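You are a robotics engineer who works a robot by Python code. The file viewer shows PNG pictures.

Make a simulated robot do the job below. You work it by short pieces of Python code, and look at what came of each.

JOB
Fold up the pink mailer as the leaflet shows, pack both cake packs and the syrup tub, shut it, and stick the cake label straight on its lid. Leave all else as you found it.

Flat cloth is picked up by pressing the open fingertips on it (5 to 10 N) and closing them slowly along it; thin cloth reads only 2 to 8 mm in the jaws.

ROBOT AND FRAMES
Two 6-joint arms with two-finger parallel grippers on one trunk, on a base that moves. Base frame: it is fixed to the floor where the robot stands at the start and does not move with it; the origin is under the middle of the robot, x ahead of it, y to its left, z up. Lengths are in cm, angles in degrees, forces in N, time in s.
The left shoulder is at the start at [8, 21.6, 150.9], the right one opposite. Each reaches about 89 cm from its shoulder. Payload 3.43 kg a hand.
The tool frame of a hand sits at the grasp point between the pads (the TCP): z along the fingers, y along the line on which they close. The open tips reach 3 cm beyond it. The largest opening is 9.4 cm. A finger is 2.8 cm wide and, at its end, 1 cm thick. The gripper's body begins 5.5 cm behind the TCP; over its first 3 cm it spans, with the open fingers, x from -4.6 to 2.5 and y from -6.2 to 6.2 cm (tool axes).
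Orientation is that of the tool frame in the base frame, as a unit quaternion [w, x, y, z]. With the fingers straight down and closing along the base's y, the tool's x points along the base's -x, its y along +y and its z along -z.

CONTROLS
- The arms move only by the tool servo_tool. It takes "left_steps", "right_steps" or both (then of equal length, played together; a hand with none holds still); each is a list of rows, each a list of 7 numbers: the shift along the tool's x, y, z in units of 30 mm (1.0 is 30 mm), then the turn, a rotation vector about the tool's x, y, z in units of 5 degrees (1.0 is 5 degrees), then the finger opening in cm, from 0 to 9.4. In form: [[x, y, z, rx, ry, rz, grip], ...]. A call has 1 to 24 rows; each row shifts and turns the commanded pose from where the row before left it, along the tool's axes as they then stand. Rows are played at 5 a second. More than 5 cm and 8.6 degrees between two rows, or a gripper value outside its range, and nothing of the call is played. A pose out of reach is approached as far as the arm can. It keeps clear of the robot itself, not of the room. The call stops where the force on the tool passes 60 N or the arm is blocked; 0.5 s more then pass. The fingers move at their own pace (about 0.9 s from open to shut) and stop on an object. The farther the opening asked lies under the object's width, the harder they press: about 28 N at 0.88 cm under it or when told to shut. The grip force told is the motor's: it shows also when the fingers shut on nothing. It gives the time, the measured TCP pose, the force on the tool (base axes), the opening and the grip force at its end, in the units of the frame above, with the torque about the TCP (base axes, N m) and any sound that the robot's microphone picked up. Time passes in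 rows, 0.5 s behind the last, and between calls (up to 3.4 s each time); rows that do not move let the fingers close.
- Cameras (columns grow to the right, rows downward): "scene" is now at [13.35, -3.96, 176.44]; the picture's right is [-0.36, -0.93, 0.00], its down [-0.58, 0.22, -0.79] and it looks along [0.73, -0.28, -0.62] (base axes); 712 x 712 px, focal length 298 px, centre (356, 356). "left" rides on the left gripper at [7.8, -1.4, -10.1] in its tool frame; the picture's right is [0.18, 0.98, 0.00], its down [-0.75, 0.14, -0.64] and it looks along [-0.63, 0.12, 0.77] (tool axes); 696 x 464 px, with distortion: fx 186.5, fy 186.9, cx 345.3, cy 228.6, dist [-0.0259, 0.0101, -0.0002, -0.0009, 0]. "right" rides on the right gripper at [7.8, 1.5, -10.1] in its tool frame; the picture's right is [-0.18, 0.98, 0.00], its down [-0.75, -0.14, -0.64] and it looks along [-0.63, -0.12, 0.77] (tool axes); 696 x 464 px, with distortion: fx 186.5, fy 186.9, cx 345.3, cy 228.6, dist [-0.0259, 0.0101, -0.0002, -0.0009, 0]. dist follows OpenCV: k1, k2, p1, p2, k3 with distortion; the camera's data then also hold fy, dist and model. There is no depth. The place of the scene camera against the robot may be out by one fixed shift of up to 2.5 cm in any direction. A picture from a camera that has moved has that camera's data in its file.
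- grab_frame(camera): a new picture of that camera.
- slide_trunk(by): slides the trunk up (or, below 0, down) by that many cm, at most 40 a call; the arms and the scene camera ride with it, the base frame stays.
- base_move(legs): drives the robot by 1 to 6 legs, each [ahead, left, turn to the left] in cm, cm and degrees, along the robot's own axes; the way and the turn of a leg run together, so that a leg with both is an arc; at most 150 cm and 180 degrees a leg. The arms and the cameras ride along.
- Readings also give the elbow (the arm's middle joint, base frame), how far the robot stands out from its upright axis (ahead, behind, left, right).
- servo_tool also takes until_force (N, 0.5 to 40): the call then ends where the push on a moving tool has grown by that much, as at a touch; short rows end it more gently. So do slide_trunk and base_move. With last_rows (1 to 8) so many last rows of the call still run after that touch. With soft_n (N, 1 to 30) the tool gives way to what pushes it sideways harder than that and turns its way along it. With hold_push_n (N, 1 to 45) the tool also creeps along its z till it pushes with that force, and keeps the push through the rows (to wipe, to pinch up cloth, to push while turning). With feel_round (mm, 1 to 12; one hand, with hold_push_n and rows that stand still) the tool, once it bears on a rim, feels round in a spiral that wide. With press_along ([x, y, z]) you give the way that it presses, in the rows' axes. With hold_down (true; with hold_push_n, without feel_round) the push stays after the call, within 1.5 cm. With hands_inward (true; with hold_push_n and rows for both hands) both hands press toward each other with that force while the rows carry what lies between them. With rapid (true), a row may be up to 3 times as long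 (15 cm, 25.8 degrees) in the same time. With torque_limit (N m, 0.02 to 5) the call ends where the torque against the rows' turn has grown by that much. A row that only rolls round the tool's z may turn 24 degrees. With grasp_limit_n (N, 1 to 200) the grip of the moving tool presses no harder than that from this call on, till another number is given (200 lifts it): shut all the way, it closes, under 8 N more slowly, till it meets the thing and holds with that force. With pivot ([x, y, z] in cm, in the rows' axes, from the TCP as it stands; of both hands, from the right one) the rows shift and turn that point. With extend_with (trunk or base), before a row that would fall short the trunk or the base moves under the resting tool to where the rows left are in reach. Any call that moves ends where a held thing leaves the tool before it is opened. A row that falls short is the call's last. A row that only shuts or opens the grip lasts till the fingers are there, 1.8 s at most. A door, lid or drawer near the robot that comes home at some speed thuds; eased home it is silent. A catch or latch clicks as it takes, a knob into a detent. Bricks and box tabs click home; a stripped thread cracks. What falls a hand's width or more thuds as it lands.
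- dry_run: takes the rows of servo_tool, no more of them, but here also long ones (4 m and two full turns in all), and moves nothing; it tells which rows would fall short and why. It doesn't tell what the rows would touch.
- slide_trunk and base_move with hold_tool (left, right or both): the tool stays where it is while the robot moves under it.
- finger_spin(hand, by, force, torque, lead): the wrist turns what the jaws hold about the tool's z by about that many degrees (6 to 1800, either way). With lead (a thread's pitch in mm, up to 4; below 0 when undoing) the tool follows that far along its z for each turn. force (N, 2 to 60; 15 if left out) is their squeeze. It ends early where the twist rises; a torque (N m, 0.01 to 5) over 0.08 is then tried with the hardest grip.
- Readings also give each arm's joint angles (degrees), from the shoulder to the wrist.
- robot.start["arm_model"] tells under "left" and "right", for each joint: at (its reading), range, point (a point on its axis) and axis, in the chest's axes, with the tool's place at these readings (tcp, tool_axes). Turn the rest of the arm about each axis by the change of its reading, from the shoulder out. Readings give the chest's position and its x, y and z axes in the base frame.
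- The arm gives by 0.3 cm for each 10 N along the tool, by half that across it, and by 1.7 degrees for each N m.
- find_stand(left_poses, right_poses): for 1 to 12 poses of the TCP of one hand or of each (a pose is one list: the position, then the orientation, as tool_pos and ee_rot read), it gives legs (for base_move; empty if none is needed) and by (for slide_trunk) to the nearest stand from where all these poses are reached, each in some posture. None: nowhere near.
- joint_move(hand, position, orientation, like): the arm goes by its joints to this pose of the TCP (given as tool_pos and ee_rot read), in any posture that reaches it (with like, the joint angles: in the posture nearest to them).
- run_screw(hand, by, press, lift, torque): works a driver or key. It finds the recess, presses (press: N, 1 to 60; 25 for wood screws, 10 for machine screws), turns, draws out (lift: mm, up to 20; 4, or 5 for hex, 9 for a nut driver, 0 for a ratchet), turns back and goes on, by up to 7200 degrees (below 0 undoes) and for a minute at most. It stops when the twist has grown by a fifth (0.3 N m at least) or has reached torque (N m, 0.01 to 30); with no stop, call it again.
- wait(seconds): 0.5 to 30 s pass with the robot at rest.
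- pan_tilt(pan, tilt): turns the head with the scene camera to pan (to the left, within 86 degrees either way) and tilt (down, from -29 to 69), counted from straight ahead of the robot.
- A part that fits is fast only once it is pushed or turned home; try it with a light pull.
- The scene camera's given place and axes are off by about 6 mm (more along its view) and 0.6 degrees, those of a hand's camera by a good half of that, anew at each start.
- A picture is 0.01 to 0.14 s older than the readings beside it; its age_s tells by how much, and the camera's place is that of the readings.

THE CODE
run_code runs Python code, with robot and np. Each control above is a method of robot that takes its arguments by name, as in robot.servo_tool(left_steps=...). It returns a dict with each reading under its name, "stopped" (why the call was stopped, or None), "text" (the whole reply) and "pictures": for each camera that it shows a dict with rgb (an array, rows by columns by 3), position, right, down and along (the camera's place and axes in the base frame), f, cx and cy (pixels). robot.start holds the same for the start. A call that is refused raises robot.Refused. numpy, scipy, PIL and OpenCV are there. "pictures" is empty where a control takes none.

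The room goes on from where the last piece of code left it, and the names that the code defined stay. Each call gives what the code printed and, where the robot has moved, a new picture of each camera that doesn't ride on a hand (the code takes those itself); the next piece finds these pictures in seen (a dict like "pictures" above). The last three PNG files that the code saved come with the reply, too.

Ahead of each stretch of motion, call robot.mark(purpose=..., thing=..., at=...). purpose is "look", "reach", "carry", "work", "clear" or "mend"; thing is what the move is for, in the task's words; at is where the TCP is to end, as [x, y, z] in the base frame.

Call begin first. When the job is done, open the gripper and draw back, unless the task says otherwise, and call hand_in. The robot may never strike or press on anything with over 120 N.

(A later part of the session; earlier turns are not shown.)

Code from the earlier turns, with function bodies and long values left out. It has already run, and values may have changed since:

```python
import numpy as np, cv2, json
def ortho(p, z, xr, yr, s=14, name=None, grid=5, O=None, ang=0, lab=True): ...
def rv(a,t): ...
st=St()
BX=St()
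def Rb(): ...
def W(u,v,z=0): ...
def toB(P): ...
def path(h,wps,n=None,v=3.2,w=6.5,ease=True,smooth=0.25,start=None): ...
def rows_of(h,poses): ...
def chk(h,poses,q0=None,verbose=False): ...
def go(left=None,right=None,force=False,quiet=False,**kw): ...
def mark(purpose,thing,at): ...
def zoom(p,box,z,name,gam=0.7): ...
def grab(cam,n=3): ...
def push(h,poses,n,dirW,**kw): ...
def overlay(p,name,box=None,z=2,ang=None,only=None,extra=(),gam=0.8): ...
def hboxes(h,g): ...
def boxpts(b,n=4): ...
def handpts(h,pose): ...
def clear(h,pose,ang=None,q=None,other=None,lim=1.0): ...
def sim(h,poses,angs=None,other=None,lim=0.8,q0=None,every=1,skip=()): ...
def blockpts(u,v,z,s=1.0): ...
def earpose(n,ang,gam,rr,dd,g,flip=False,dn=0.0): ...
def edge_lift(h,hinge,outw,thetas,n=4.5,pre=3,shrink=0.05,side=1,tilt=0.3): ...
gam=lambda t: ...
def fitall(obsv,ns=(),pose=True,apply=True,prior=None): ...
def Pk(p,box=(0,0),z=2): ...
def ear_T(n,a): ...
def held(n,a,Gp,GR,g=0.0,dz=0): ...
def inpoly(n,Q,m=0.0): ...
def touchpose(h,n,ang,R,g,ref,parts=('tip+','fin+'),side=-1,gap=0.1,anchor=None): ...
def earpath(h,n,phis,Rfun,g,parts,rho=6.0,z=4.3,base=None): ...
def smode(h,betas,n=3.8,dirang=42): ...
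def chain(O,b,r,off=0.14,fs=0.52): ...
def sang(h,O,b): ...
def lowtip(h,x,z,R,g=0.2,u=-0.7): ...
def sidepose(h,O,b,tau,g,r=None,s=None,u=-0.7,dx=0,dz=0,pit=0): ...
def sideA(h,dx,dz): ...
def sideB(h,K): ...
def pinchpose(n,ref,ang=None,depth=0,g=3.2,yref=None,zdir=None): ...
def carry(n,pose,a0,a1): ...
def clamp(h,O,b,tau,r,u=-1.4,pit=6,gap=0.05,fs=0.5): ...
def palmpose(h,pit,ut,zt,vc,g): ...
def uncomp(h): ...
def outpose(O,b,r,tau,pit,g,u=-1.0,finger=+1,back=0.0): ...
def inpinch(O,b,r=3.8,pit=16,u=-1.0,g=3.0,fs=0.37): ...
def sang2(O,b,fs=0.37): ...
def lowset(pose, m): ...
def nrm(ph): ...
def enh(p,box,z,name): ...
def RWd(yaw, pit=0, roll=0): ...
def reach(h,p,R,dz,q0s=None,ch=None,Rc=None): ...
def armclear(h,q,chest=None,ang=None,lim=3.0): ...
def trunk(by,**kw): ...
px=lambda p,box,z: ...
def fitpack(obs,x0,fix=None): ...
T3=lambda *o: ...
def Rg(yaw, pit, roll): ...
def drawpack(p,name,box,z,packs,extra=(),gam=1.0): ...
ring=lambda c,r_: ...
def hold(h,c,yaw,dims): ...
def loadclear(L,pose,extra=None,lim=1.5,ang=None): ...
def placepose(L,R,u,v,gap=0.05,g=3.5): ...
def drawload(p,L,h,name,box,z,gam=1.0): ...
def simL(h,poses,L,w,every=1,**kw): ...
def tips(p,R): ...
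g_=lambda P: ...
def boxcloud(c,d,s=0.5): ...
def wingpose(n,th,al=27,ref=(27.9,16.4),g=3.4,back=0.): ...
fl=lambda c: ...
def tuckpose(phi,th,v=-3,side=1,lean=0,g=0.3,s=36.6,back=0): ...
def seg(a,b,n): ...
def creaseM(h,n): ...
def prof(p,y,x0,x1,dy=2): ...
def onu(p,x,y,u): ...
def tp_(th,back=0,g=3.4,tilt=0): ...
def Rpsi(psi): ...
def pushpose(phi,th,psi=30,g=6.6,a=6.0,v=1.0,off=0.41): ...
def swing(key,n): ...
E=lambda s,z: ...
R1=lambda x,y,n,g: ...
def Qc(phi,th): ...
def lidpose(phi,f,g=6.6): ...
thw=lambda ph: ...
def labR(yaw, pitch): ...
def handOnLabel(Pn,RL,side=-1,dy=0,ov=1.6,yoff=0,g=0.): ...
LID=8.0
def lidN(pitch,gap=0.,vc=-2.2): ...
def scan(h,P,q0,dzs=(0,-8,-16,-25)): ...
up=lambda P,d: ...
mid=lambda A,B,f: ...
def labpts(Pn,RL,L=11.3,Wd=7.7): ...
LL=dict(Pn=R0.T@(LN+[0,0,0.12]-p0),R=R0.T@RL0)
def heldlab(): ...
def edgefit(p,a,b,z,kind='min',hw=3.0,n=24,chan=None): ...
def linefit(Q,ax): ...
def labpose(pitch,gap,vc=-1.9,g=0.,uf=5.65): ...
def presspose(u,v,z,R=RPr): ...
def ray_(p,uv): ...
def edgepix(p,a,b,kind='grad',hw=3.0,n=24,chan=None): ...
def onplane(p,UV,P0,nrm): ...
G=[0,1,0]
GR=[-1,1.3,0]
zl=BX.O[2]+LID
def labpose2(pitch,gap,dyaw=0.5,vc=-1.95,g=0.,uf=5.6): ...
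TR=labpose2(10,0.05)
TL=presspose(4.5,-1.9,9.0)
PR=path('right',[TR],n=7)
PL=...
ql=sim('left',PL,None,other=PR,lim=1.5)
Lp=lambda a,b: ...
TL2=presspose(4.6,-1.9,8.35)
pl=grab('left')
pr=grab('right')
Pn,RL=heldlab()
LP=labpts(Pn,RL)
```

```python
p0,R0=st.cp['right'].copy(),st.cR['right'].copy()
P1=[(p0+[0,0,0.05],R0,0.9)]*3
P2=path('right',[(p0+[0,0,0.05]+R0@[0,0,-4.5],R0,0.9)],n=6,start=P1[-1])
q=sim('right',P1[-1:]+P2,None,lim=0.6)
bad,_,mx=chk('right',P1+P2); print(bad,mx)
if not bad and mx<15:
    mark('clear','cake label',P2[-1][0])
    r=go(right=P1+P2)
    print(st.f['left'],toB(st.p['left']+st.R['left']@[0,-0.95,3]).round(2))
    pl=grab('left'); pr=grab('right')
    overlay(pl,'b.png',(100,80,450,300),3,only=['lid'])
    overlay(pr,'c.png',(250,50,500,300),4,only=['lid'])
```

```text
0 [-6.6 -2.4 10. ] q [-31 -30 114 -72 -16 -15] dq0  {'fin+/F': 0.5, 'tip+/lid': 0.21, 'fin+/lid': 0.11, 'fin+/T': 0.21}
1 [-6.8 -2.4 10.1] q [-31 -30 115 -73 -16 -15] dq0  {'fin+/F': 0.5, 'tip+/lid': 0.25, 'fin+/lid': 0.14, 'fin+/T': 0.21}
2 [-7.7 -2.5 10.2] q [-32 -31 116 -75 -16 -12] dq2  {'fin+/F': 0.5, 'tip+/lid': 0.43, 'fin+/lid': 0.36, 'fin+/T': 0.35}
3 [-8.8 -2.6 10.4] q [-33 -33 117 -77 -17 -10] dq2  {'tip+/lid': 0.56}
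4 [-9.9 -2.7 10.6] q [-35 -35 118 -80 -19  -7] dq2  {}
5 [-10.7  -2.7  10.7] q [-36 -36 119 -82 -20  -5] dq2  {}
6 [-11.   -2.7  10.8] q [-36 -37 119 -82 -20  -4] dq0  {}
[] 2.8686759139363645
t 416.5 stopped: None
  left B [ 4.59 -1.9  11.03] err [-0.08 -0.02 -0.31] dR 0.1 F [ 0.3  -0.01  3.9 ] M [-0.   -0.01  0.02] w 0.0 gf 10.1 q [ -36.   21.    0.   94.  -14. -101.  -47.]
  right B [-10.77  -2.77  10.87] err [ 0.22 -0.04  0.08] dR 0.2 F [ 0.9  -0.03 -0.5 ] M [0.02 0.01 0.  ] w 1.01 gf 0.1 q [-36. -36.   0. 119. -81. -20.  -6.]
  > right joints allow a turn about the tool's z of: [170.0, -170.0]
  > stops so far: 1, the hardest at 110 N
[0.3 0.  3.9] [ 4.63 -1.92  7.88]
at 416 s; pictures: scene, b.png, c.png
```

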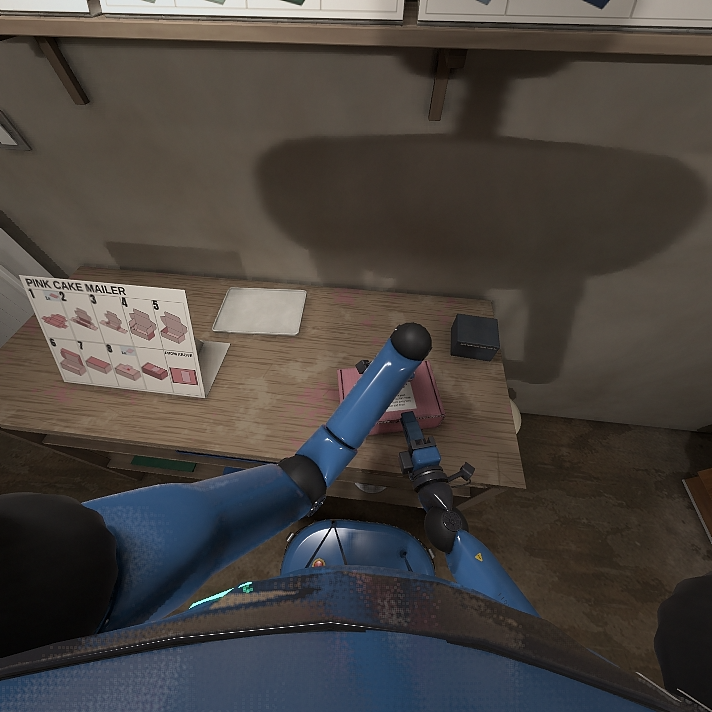

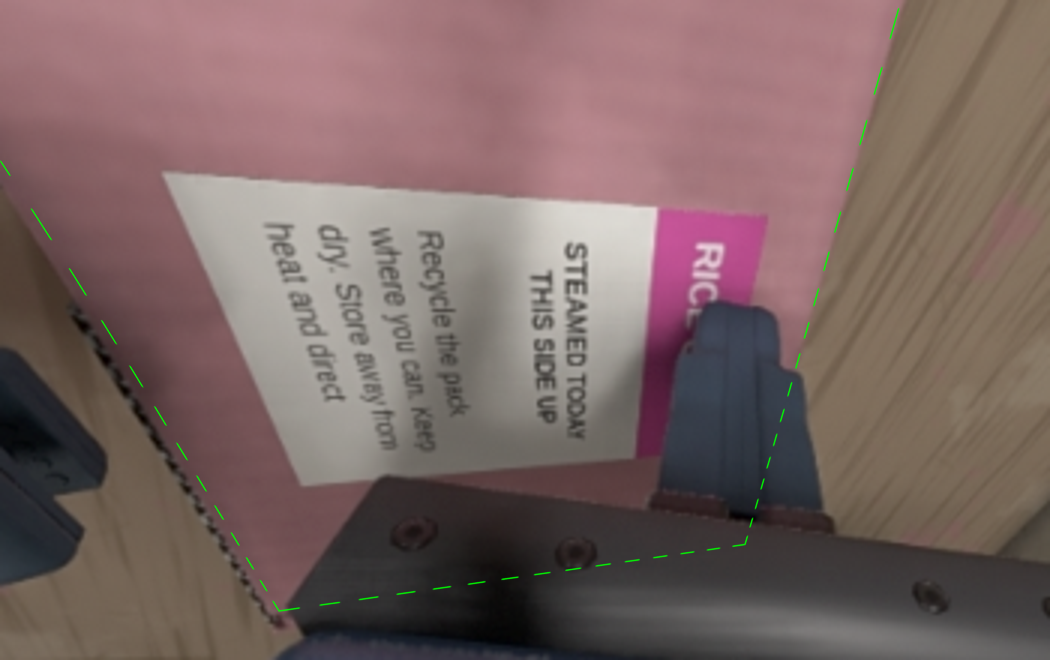

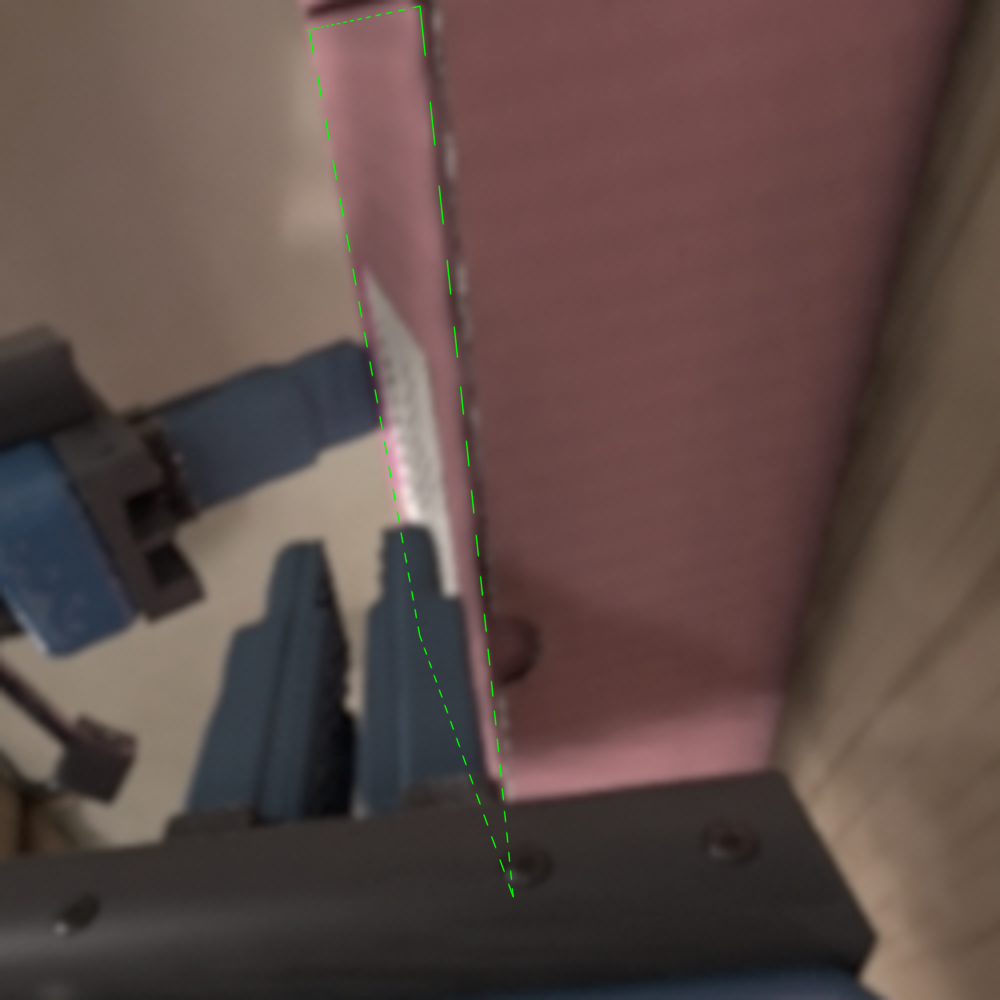

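```python
ps=grab('scene',5); pl=grab('left',5)
zl=BX.O[2]+7.95
def E(p,a,b,ax,kind='grad',hw=6,chan=None,z=7.95): return tuple(float(x) for x in linefit(edgefit(p,W(*a,z),W(*b,z),BX.O[2]+z,kind,hw,chan=chan),ax))
print('L label left',E(pl,(-5,1.6),(3,1.6),0,chan=GR))
print('L label right',E(pl,(0.5,-5.75),(3,-5.75),0,chan=GR,hw=4))
print('L label near',E(pl,(-5.4,-5.2),(-5.4,1.0),1,chan=GR))
print('L header',E(pl,(3.3,-4),(3.3,1.2),1,chan=G))
print('L far',E(pl,(5.7,-.5),(5.7,1.3),1,chan=G))
print('L hinge',E(pl,(7.8,-1),(7.8,5),1,chan=[1,-1,0]))
print('L front',E(pl,(-7.8,-10),(-7.8,-3),1,kind='min'))
print('S label right',E(ps,(-5,-5.75),(-1,-5.75),0,chan=GR,hw=3))
print('S label near',E(ps,(-5.4,-5.2),(-5.4,1.0),1,chan=GR,hw=3))
print('S gap right',E(ps,(-6,-11.4),(5,-11.4),0,kind='min',hw=3))
ortho(pl,zl,(-10,10),(-13,8),s=40,name='b.png',grid=2,O=BX.O[:2],ang=BX.A)
zoom(ps,(320,340,470,460),7,'a.png')
```

```text
L label left (1.6, 0.26, 0.01)
L label right (-5.94, 0.28, 0.01)
L label near (-5.37, -0.07, 0.0)
L header (3.26, -0.18, 0.01)
L far (5.97, -0.35, 0.01)
L hinge (7.89, -0.42, 0.01)
L front (-7.59, -0.16, 0.03)
S label right (-5.87, 0.31, 0.01)
S label near (-5.49, 0.24, 0.03)
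S gap right (-11.39, 0.15, 0.02)
at 416 s; pictures: b.png, a.png
```

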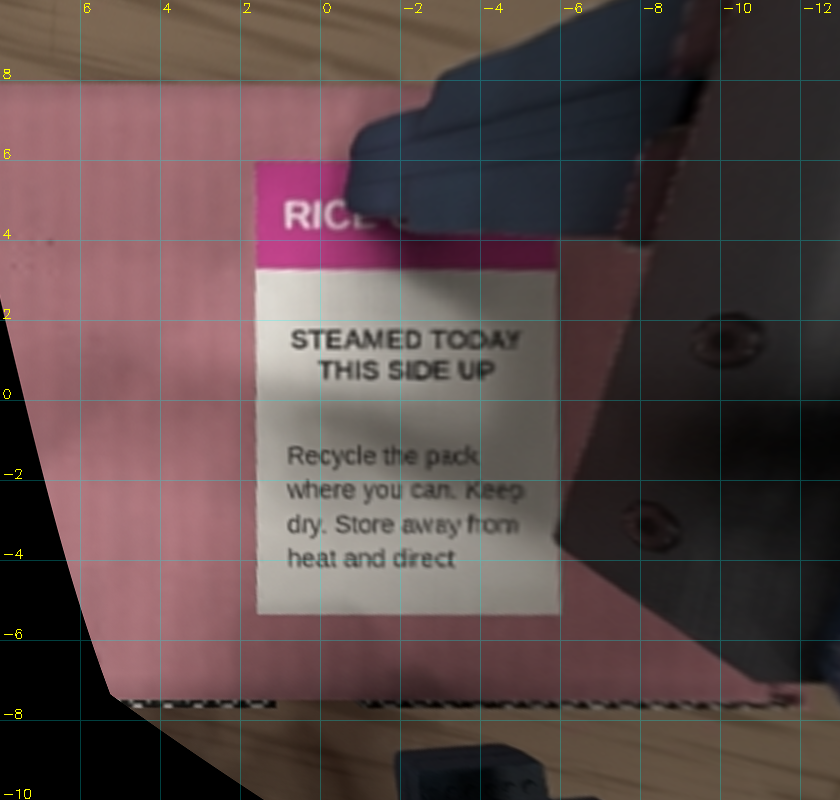

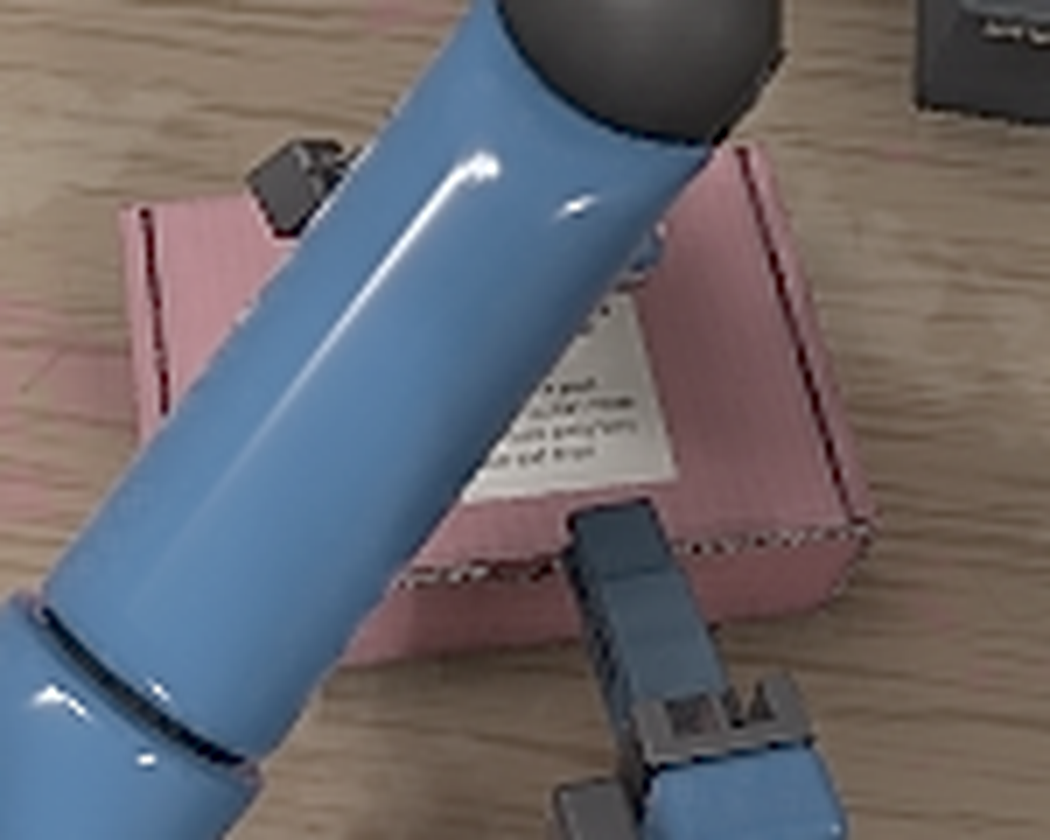

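```python
uncomp('left')
RH=(W(-12,-24,19),rv([0,0,1],-8)@st.cR['right'],6.0)
PR=path('right',[(st.cp['right']+np.array([-1.0,-5,3.5]),None,2.0),RH],n=11,smooth=0.4)
PL=path('left',[presspose(4.0,-1.95,9.0),presspose(1.0,-2.1,9.0),presspose(0.4,-2.15,8.2)],n=11,smooth=0.3)
qr=sim('right',PR,None,other=PL,lim=1.5)
ql=sim('left',PL,None,other=PR,lim=0.5)
print(robot.dry_run(right_steps=rows_of('right',PR))['text'][:400])
```

```text
0 [-11.1  -3.3  11.2] q [-34 -37 120 -81 -18  -6] dq1  {}
1 [-11.5  -4.8  12.2] q [-28 -39 123 -73 -12 -15] dq9  {}
2 [-11.8  -7.   13.4] q [-17 -41 125  -5  -5 -84] dq69  {}
3 [-12.   -9.3  14.5] q [  -5  -41  128   58  -12 -149] dq64  {}
4 [-12.1 -11.7  15.4] q [   5  -41  129   67  -21 -159] dq10  {}
5 [-12.1 -14.1  16.1] q [  15  -40  130   70  -30 -161] dq9  {}
6 [-12.1 -16.6  16.9] q [  23  -38  131   70  -37 -162] dq8  {}
7 [-12.  -19.1  17.6] q [  30  -36  131   70  -43 -161] dq6  {}
8 [-12.  -21.5  18.3] q [  36  -33  131   69  -49 -160] dq5  {}
9 [-12.  -23.4  18.8] q [  39  -31  131   69  -52 -158] dq3  {}
10 [-12. -24.  19.] q [  41  -30  131   69  -53 -158] dq1  {}
0 [ 4.5 -1.9 11. ] q [ -36   21   93  -13 -101  -47] dq0  {'tip+/lid': 0.4, 'tip-/lid': 0.04}
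1 [ 4.3 -1.9 11.4] q [ -36   21   94  -13 -102  -47] dq0  {'tip-/lid': 0.41}
2 [ 4.  -1.9 11.9] q [ -36   21   95  -14 -103  -47] dq1  {}
3 [ 3.6 -2.  12.1] q [ -37   21   96  -14 -104  -46] dq0  {}
4 [ 3.  -2.  12.1] q [ -37   20   96  -14 -104  -46] dq0  {}
5 [ 2.4 -2.  12.1] q [ -38   20   97  -14 -105  -45] dq0  {}
6 [ 1.8 -2.1 12.1] q [ -38   19   98  -14 -105  -45] dq0  {}
7 [ 1.2 -2.1 12.1] q [ -39   19   99  -14 -105  -44] dq0  {}
8 [ 0.7 -2.1 11.8] q [ -39   18   99  -14 -105  -44] dq0  {}
9 [ 0.5 -2.1 11.5] q [ -40   18   99  -15 -105  -44] dq0  {'tip-/lid': 0.46}
10 [ 0.4 -2.2 11.3] q [ -40   18   99  -15 -105  -43] dq0  {'tip-/lid': 0.31}
right hand would fall short: row 4, 7, 8, 9, 10, 11 (row 4: the arm can't take that pose from this posture; short by 2.2 cm and 1.0 degrees; no clear posture reaches the last pose from here; it does with the base -7.1 cm ahead and 7.1 to the left; it does with the tool turned by [-4.0, -21.0, -21.0] degrees about the base axes; with extend_with the robot looks for a place from which the rows are i
at 416 s; pictures: scene
```

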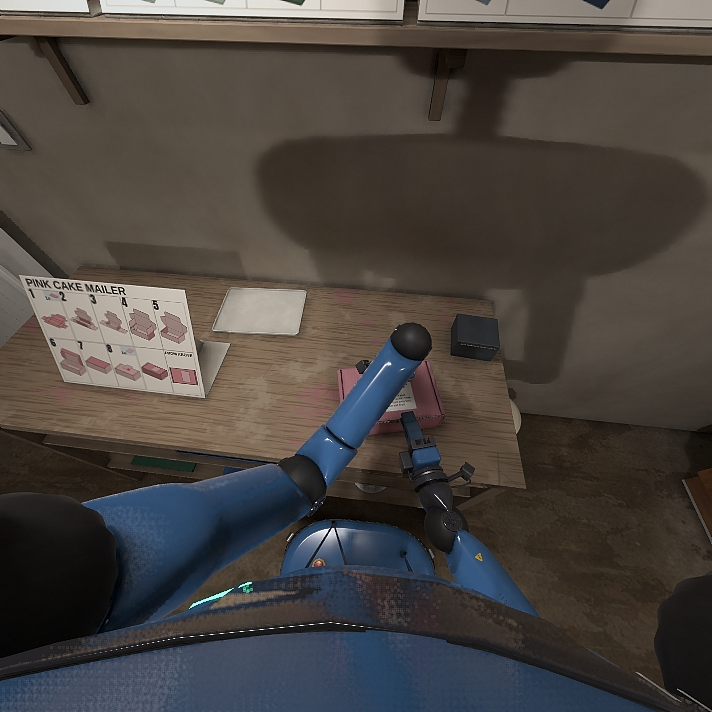

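```python
R0=st.cR['right']
for (u,v,z,dp,dy) in ((-9,-22,20,25,0),(-8,-20,20,28,5),(-9,-20,19,22,10),(-10,-18,19,25,10)):
    RH=(W(u,v,z),rv([0,0,1],dy)@rv(Rb()[:,1],dp)@R0,6.0)
    PR=path('right',[(st.cp['right']+np.array([0.,-2.5,4.5]),rv(Rb()[:,1],dp*0.6)@R0,2.0),RH],n=11,smooth=0.4)
    print((u,v,z,dp,dy)); qr=sim('right',PR,None,other=PL,lim=1.5,every=2)
    print(robot.dry_run(right_steps=rows_of('right',PR))['text'][:200])
```

```text
(-9, -22, 20, 25, 0)
0 [-11.   -3.   11.2] q [-35 -37 121 -74 -20 -13] dq7  {}
2 [-10.9  -5.1  13.9] q [-25 -38 132 -17 -27 -70] dq30  {}
4 [-10.6  -9.   16.2] q [  -7  -36  139   13  -41 -102] dq13  {}
6 [-10.  -14.1  17.8] q [  11  -30  141   29  -57 -119] dq8  {}
8 [ -9.3 -19.4  19.3] q [  24  -22  141   35  -73 -124] dq7  {}
10 [ -9. -22.  20.] q [  29  -17  139   37  -80 -125] dq1  {}
every row is in reach
(-8, -20, 20, 28, 5)
0 [-11.   -2.9  11.2] q [-35 -37 121 -74 -20 -12] dq6  {'tip+/F': 1.48, 'tip+/lid': 1.46, 'tip+/T': 1.46}
2 [-11.   -4.6  13.6] q [-27 -38 131 -22 -26 -65] dq27  {}
4 [-10.4  -8.   15.8] q [-10 -35 139   9 -42 -98] dq13  {}
6 [ -9.6 -12.5  17.6] q [   7  -29  141   26  -60 -116] dq9  {}
8 [ -8.5 -17.5  19.2] q [  20  -19  140   33  -77 -122] dq8  {}
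10 [ -8. -20.  20.] q [  24  -14  139   35  -85 -124] dq1  {}
every row is in reach
(-9, -20, 19, 22, 10)
0 [-11.   -3.   11.2] q [-35 -37 121 -74 -19 -12] dq6  {}
2 [-11.   -5.   13.9] q [-25 -38 131 -20 -25 -67] dq29  {}
4 [-10.6  -8.5  15.9] q [  -6  -36  138   18  -38 -108] dq19  {}
6 [-10.  -13.   17.2] q [  13  -31  139   37  -57 -129] dq9  {}
8 [ -9.3 -17.7  18.4] q [  26  -22  138   44  -74 -135] dq8  {}
10 [ -9. -20.  19.] q [  31  -17  136   47  -82 -136] dq1  {}
right hand would fall short: row 9, 10, 11 (row 9: the arm would meet the robot's body; short by 2.4 cm and 2.0 degrees; another posture of the arm reaches the last pose; with extend_with the robot lo
(-10, -18, 19, 25, 10)
0 [-11.   -2.9  11.1] q [-36 -37 121 -75 -20 -11] dq5  {'tip+/F': 1.47, 'tip+/lid': 1.45, 'tip+/T': 1.46}
2 [-11.   -4.5  13.5] q [-28 -38 130 -27 -24 -60] dq26  {}
4 [-10.8  -7.5  15.5] q [-12 -37 138   9 -38 -98] dq17  {}
6 [-10.6 -11.4  17.1] q [   7  -32  141   31  -55 -122] dq9  {}
8 [-10.2 -15.8  18.4] q [  22  -24  140   40  -74 -131] dq9  {}
10 [-10. -18.  19.] q [  27  -20  140   42  -82 -132] dq1  {}
right hand would fall short: row 10, 11 (row 10: the arm would meet the robot's body; short by 1.5 cm and 2.0 degrees; another posture of the arm reaches the last pose; with extend_with the robot look
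at 416 s; pictures: scene
```

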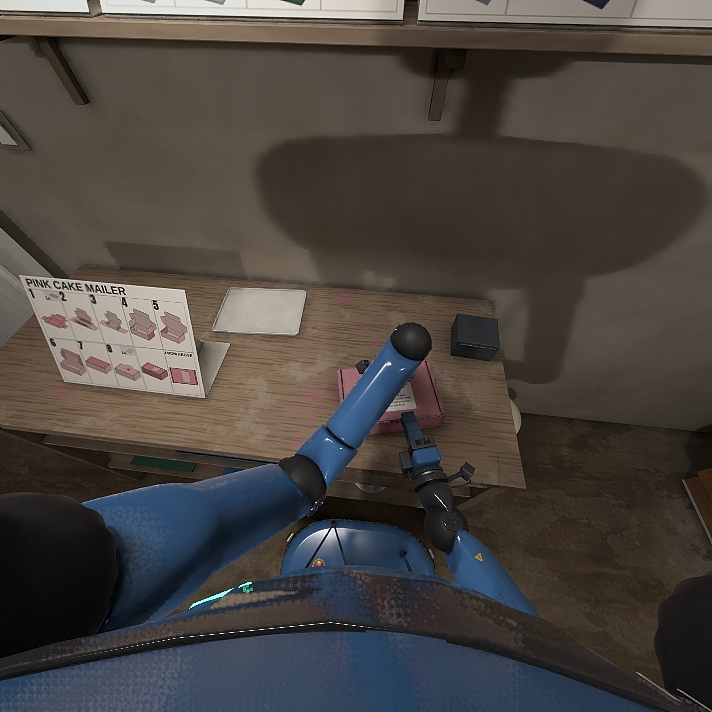

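```python
u,v,z,dp,dy=(-9,-22,20,25,0)
RH=(W(u,v,z),rv(Rb()[:,1],dp)@R0,6.0)
PR=path('right',[(st.cp['right']+np.array([-0.2,-2.5,4.5]),rv(Rb()[:,1],dp*0.6)@R0,2.0),RH],n=13,smooth=0.4)
PL=path('left',[presspose(4.3,-1.95,9.0),presspose(1.0,-2.1,9.0),presspose(0.4,-2.15,8.1)],n=13,smooth=0.3)
d=robot.dry_run(left_steps=rows_of('left',PL),right_steps=rows_of('right',PR))['text'][:200]; print(d)
if 'every row' in d:
    mark('work','cake label',PL[-1][0])
    r=go(left=PL,right=PR)
    if not r['stopped']:
        r=push('left',[(st.cp['left'],st.cR['left'],0.)]*5,9,[0,0,-1])
        print(toB(st.p['left']+st.R['left']@[0,-0.95,3]).round(2)); print(r['text'][-300:])
ps=grab('scene',5); pl=grab('left',5)
ortho(pl,zl,(-10,10),(-13,8),s=40,name='b.png',grid=2,O=BX.O[:2],ang=BX.A)
zoom(ps,(320,340,470,460),7,'a.png')
```

```text
every row is in reach
t 419.9 stopped: None
  left B [ 0.44 -2.14 11.28] err [0.07 0.01 0.03] dR 0.4 F [ 0.5  -0.11 -0.4 ] M [ 0.01 -0.   -0.01] w 0.0 gf 9.9 q [ -40.   18.    0.   99.  -15. -105.  -43.]
  right B [ -9.08 -22.06  20.07] err [-0.08 -0.06  0.07] dR 0.3 F [ 0.5  -0.01 -0.2 ] M [ 0.01 -0.02 -0.04] w 6.28 gf 0.1 q [  29.  -17.    0.  140.   37.  -80. -125.]
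  > left joints allow a turn about the tool's z of: [120.0, -210.0]
  > right joints allow a turn about the tool's z of: [290.0, -40.0]
  > stops so far: 1, the hardest at 110 N
t 421.4 stopped: None
  left B [ 0.31 -2.18 10.92] err [0. 0. 0.] dR 0.0 F [-0.25  1.71 10.3 ] M [0.04 0.04 0.  ] w 0.0 gf 10.2 q [ -40.   17.    0.   98.  -15. -104.  -43.]
  right B [ -9.02 -21.94  19.98] err [-0.02  0.06 -0.02] dR 0.3 F [-1.31 -0.26 -0.9 ] M [0.   0.   0.01] w 5.98 gf 0.0 q [  28.  -17.    0.  140.   37.  -79. -125.]
  > left joints allow a turn about the tool's z of: [130.0, -210.0]
  > stops so far: 1, the hardest at 110 N
[ 0.34 -2.17  7.77]
t (down, up): [-71.7, 12.3]
robot x, y, heading: [6.55, -6.48, -10.1]
stands out: [51.6, 38.7, 37.7, 39.8]
chest position: [5.9, -6.46, 138.69]
chest axes: [[0.9843, -0.1765, 0.0007], [0.1765, 0.9843, -0.0003], [-0.0007, 0.0004, 1.0]]
head pan, tilt: [5.0, 56.1]
stops so far: 1, the hardest at 110 N
at 421 s; pictures: scene, b.png, a.png
```

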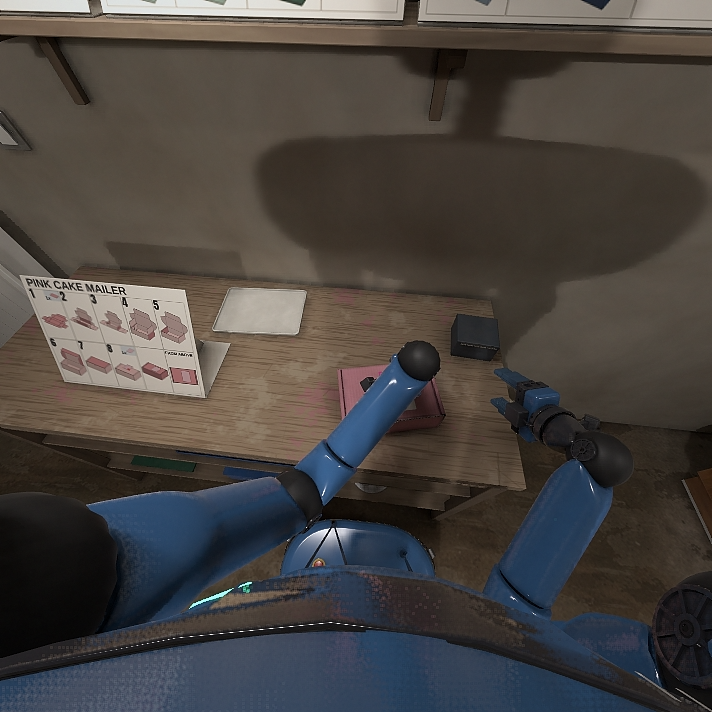

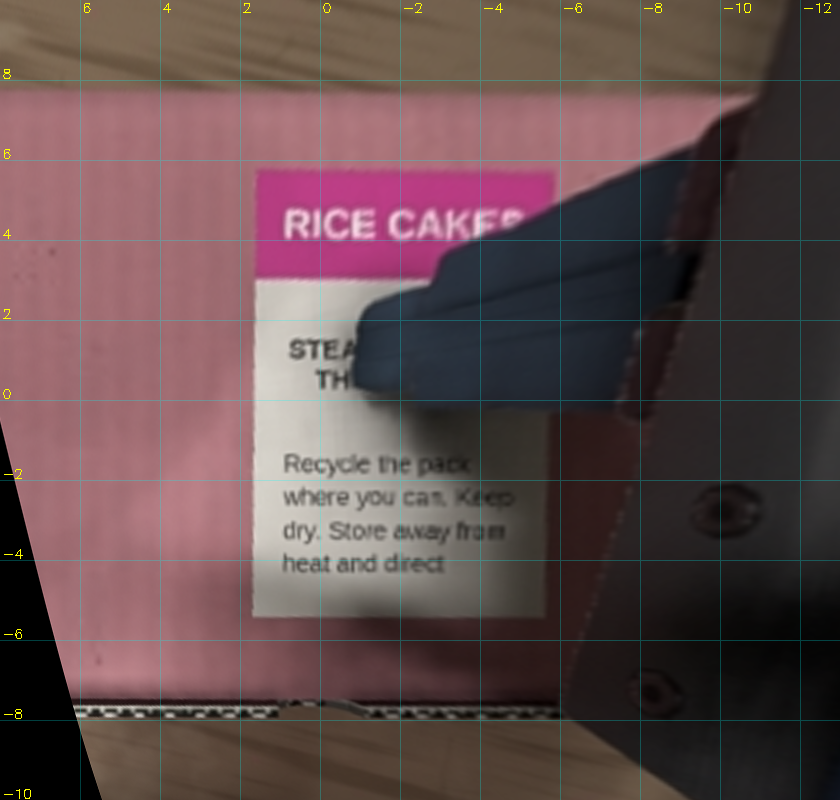

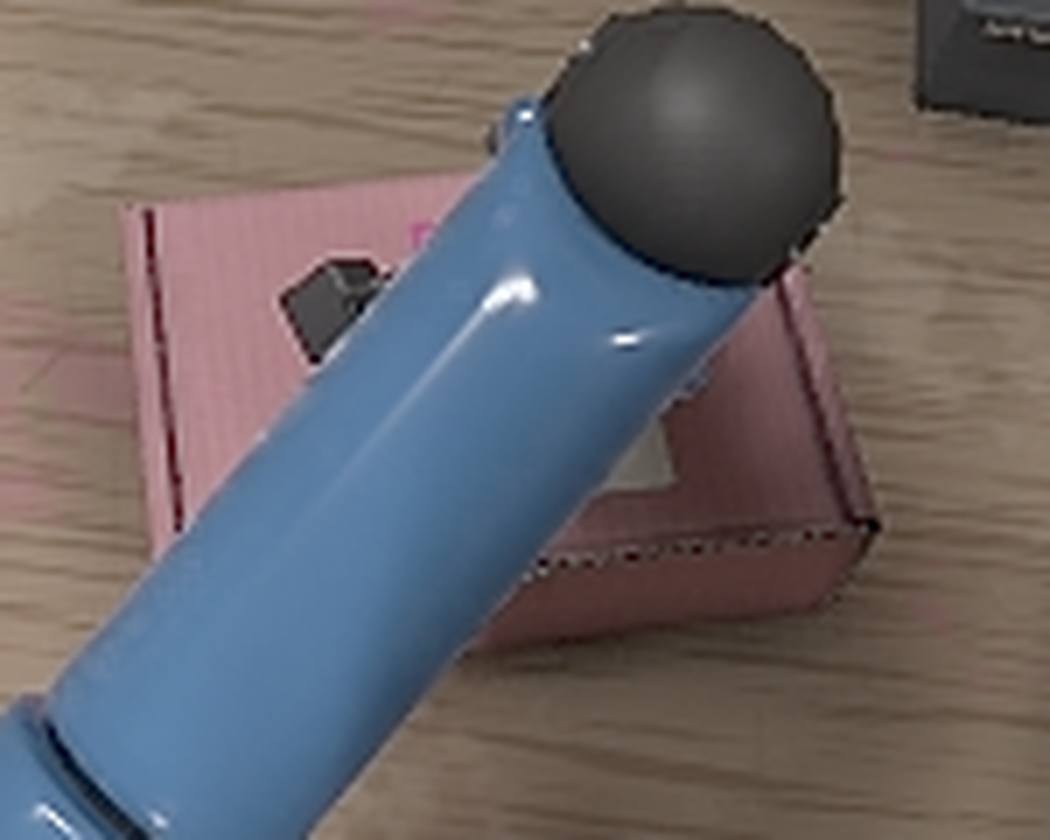

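```python
def labrep(pl,z=7.8):
    o={}
    for k,a in dict(left=((-4,1.6),(3,1.6),0,'grad',6,GR),near=((-5.4,-4.5),(-5.4,1.0),1,'grad',7,GR),far=((5.75,-3),(5.75,1.3),1,'grad',7,G),hinge=((7.7,-4),(7.7,4),1,'grad',6,[1,-1,0])).items():
        o[k]=E(pl,*a,z=z)
    print(o)
labrep(pl)
uncomp('left'); p0=st.p['left'].copy(); Rl=st.cR['left']
U=Rb()[:,0]
ps_=[(st.cp['left']+[0,0,0.2],Rl,0.)]+[(st.cp['left']+[0,0,0.2]-U*0.25*k,Rl,0.) for k in (1,2,3)]
mark('work','cake label',p0-U*4.5)
r=push('left',ps_,4,[0,0,-1])
print(toB(st.p['left']+st.R['left']@[0,-0.95,3]).round(2))
pl=grab('left',5); labrep(pl)
ortho(pl,BX.O[2]+7.8,(-10,10),(-13,8),s=40,name='b.png',grid=2,O=BX.O[:2],ang=BX.A)
```

```text
{'left': (1.6, -0.48, 0.01), 'near': (-5.45, -0.08, 0.01), 'far': (5.87, -0.64, 0.18), 'hinge': (7.84, -0.55, 0.01)}
t 422.5 stopped: None
  left B [-0.24 -2.19 10.93] err [0. 0. 0.] dR 0.0 F [1.72 0.65 3.3 ] M [-0.02 -0.06 -0.01] w 0.0 gf 9.9 q [ -41.   17.    0.   99.  -15. -105.  -42.]
  right B [ -9.   -21.94  20.05] err [-0.    0.06  0.05] dR 0.3 F [-0.11 -0.2  -0.9 ] M [-0.01 -0.03  0.01] w 5.98 gf 0.1 q [  28.  -17.    0.  140.   37.  -80. -125.]
  > left joints allow a turn about the tool's z of: [130.0, -210.0]
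  > stops so far: 1, the hardest at 110 N
[-0.22 -2.18  7.78]
{'left': (1.61, -1.27, 0.01), 'near': (-5.81, -1.22, 0.0), 'far': (5.33, -1.24, 0.01), 'hinge': (7.29, -1.17, 0.01)}
at 422 s; pictures: scene, b.png
```

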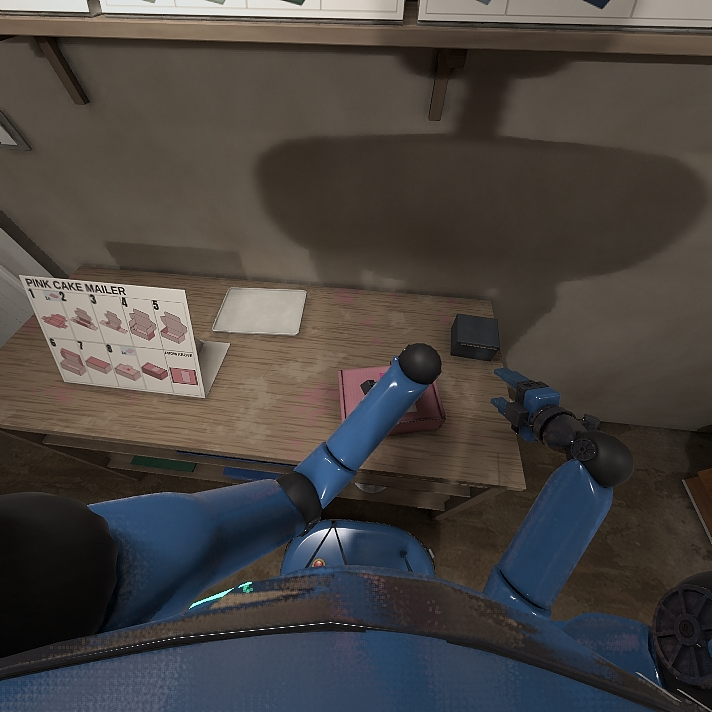

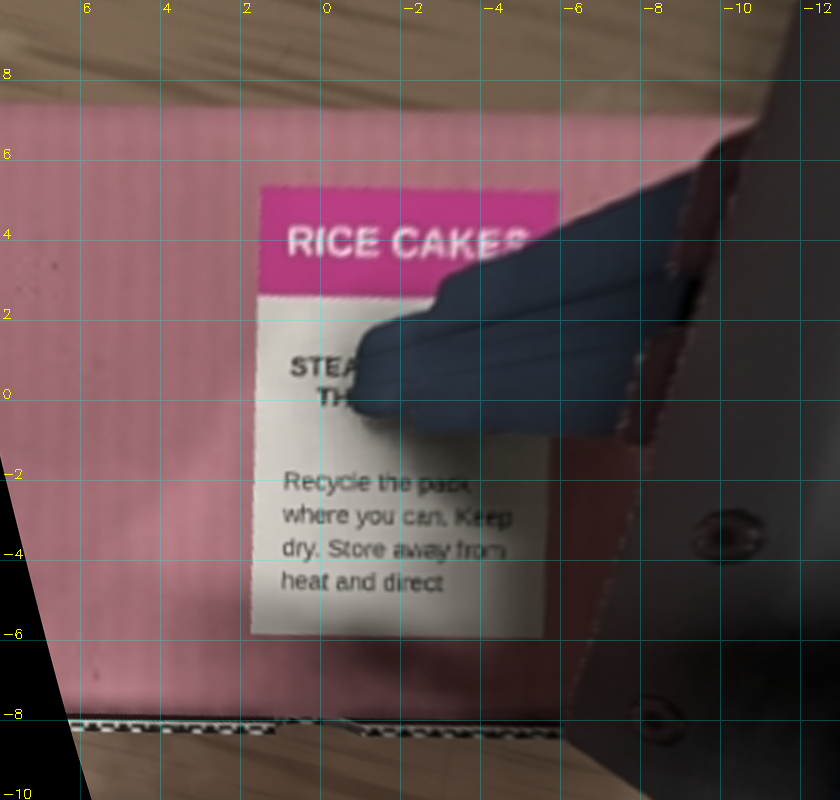

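```python
uncomp('left')
PL=path('left',[presspose(-0.4,-2.15,8.9),presspose(-4.0,-2.1,8.9),presspose(-4.6,-2.1,7.95)],n=7,smooth=0.3)
sim('left',PL,None,lim=0.3)
mark('work','cake label',PL[-1][0])
r=go(left=PL)
if not r['stopped']:
    r=push('left',[(st.cp['left'],st.cR['left'],0.)]*4,6,[0,0,-1])
    print(toB(st.p['left']+st.R['left']@[0,-0.95,3]).round(2))
pl=grab('left',5)
ortho(pl,BX.O[2]+7.8,(-10,10),(-13,8),s=40,name='b.png',grid=2,O=BX.O[:2],ang=BX.A)
```

```text
0 [-0.3 -2.2 11.1] q [ -41   17   99  -15 -105  -43] dq0  {'tip-/lid': 0.12}
1 [-0.6 -2.2 11.8] q [ -41   17  101  -15 -106  -43] dq1  {}
2 [-1.6 -2.1 12. ] q [ -42   16  102  -15 -107  -42] dq1  {}
3 [-2.8 -2.1 12. ] q [ -43   15  104  -15 -108  -41] dq1  {}
4 [-3.9 -2.1 11.9] q [ -44   14  105  -16 -108  -40] dq1  {}
5 [-4.5 -2.1 11.3] q [ -45   13  105  -16 -108  -39] dq0  {}
6 [-4.6 -2.1 11.1] q [ -45   13  105  -16 -107  -39] dq0  {'tip-/lid': 0.01}
t 424.3 stopped: None
  left B [-4.56 -2.14 10.92] err [ 0.06 -0.04 -0.18] dR 0.4 F [0.71 0.18 1.  ] M [-0.02  0.   -0.01] w 0.0 gf 10.2 q [ -45.   13.    0.  105.  -16. -107.  -39.]
  right B [ -9.   -21.96  20.04] err [0.   0.04 0.04] dR 0.3 F [-0.3   0.11  0.2 ] M [-0.02  0.    0.01] w 5.98 gf 0.0 q [  28.  -17.    0.  140.   37.  -80. -125.]
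  > left joints allow a turn about the tool's z of: [130.0, -210.0]
  > stops so far: 1, the hardest at 110 N
t 425.3 stopped: None
  left B [-4.68 -2.05 10.71] err [0. 0. 0.] dR 0.0 F [1.33 1.06 5.9 ] M [ 0.03 -0.05  0.02] w 0.0 gf 10.0 q [ -45.   13.    0.  105.  -16. -106.  -39.]
  right B [ -9.04 -21.91  20.06] err [-0.04  0.09  0.06] dR 0.3 F [-0.21 -0.39  0.  ] M [-0.01  0.03 -0.03] w 5.98 gf 0.0 q [  28.  -17.    0.  140.   37.  -79. -125.]
  > left joints allow a turn about the tool's z of: [130.0, -210.0]
  > stops so far: 1, the hardest at 110 N
[-4.66 -2.06  7.56]
at 425 s; pictures: scene, b.png
```

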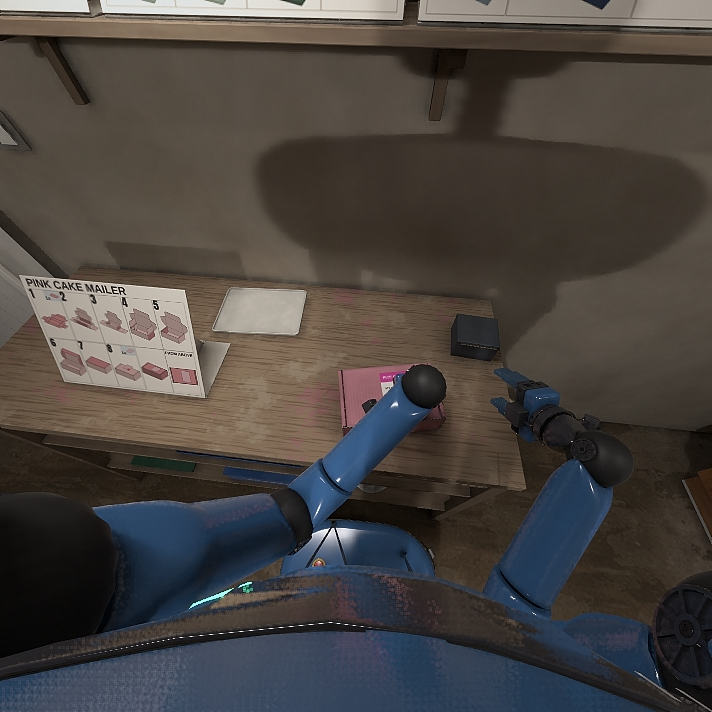

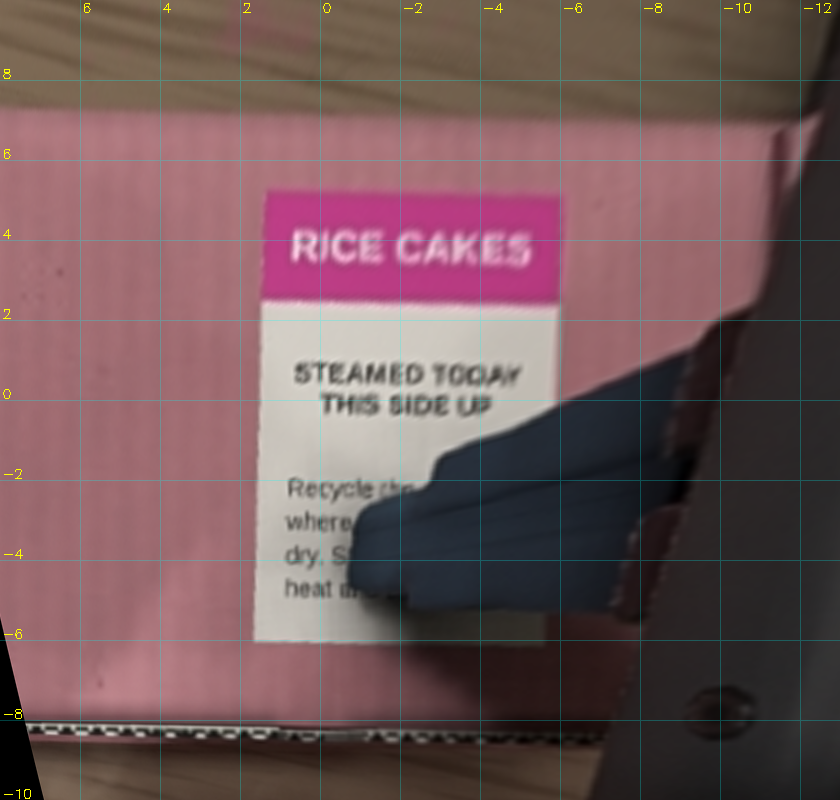

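```python
uncomp('left')
LH=(W(-1,19,24),Rg(-90+BX.A,20,38),6.0)
PL=path('left',[(st.cp['left']+np.array([0,0.3,4.5]),mid(st.cR['left'],LH[1],0.2),0.),LH],n=12,smooth=0.35)
sim('left',PL,None,lim=1.0)
d=robot.dry_run(left_steps=rows_of('left',PL))['text'][:300]; print(d)
```

```text
0 [-4.7 -2.  11.2] q [ -45   12  106  -16 -107  -39] dq1  {'tip+/lid': 0.41, 'tip-/lid': 0.06}
1 [-4.7 -1.8 13.1] q [ -45   12  110  -16 -108  -41] dq4  {}
2 [-4.5 -0.5 15.1] q [ -44   10  116  -16 -108  -43] dq5  {}
3 [-4.1  1.6 16.4] q [ -42    8  121  -16 -108  -46] dq5  {}
4 [-3.7  4.1 17.5] q [ -39    5  126  -15 -107  -50] dq5  {}
5 [-3.2  6.6 18.6] q [ -35    2  131  -13 -105  -53] dq4  {}
6 [-2.8  9.1 19.7] q [ -31   -1  136  -10 -104  -57] dq4  {}
7 [-2.3 11.5 20.8] q [ -26   -3  140   -7 -103  -61] dq4  {}
8 [-1.9 14.  21.8] q [ -20   -5  143   -3 -101  -65] dq5  {}
9 [-1.4 16.5 22.9] q [ -14   -7  146    2 -100  -70] dq6  {}
10 [-1.1 18.4 23.7] q [ -8  -7 147   7 -99 -73] dq5 !!UNREACH 0.4 0.6 {}
11 [-1. 19. 24.] q [ -6  -8 147   9 -99 -74] dq1 !!UNREACH 0.7 1.1 {}
left hand would fall short: row 11, 12 (row 11: joint 3 at its end (1 is at the shoulder); short by 1.1 cm and 1.0 degrees; the last pose is in reach with the trunk moved by 5.0 cm; with extend_with the robot looks for a place from which the rows are in reach)
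at 425 s; pictures: scene
```

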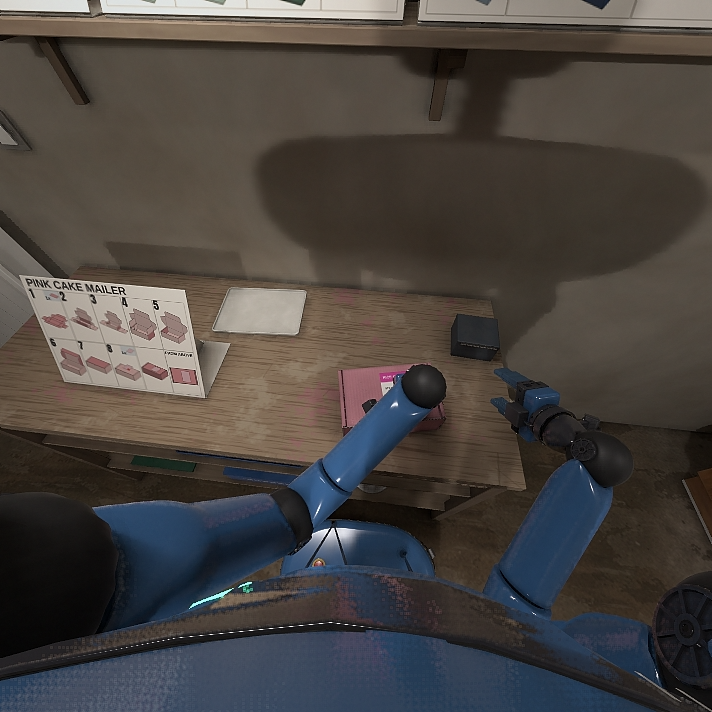

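```python
LH=(W(2,19,23),Rg(-90+BX.A,20,34),6.0)
PL=path('left',[(st.cp['left']+np.array([0,0.3,4.5]),mid(st.cR['left'],LH[1],0.2),0.),LH],n=12,smooth=0.35)
sim('left',PL,None,lim=1.0,every=3)
d=robot.dry_run(left_steps=rows_of('left',PL))['text'][:300]; print(d)
if 'every row' in d:
    mark('clear','cake label',LH[0]); r=go(left=PL)
ps=grab('scene',6); pl=grab('left',5); pr=grab('right',5)
zoom(ps,(320,340,470,460),7,'a.png'); zoom(pl,(0,0,696,464),1.6,'b.png',gam=.85); zoom(pr,(0,0,696,464),1.6,'c.png',gam=.85)
```

```text
0 [-4.7 -2.  11.2] q [ -45   12  106  -16 -107  -39] dq1  {'tip+/lid': 0.41, 'tip-/lid': 0.06}
3 [-3.6  1.6 16.3] q [ -41    9  120  -15 -108  -47] dq4  {}
6 [-1.2  9.1 19.2] q [ -28    2  133   -7 -105  -58] dq4  {}
9 [ 1.2 16.5 22. ] q [ -10   -2  141    6 -103  -70] dq6  {}
11 [ 2. 19. 23.] q [  -3   -2  142   11 -102  -75] dq1  {}
every row is in reach
t 428.5 stopped: None
  left B [ 1.93 19.16 22.92] err [-0.07  0.16 -0.08] dR 0.2 F [-0.21 -0.29 -0.1 ] M [-0.03  0.03  0.  ] w 6.31 gf 0.1 q [  -3.   -2.    0.  142.   12. -102.  -75.]
  right B [ -9.   -21.92  20.09] err [-0.    0.08  0.09] dR 0.3 F [-0.2   0.11  0.  ] M [ 0.03 -0.02 -0.01] w 5.98 gf 0.0 q [  28.  -17.    0.  140.   37.  -80. -125.]
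  > left joints allow a turn about the tool's z of: [90.0, -240.0]
  > stops so far: 1, the hardest at 110 N
at 429 s; pictures: scene, a.png, b.png, c.png
```

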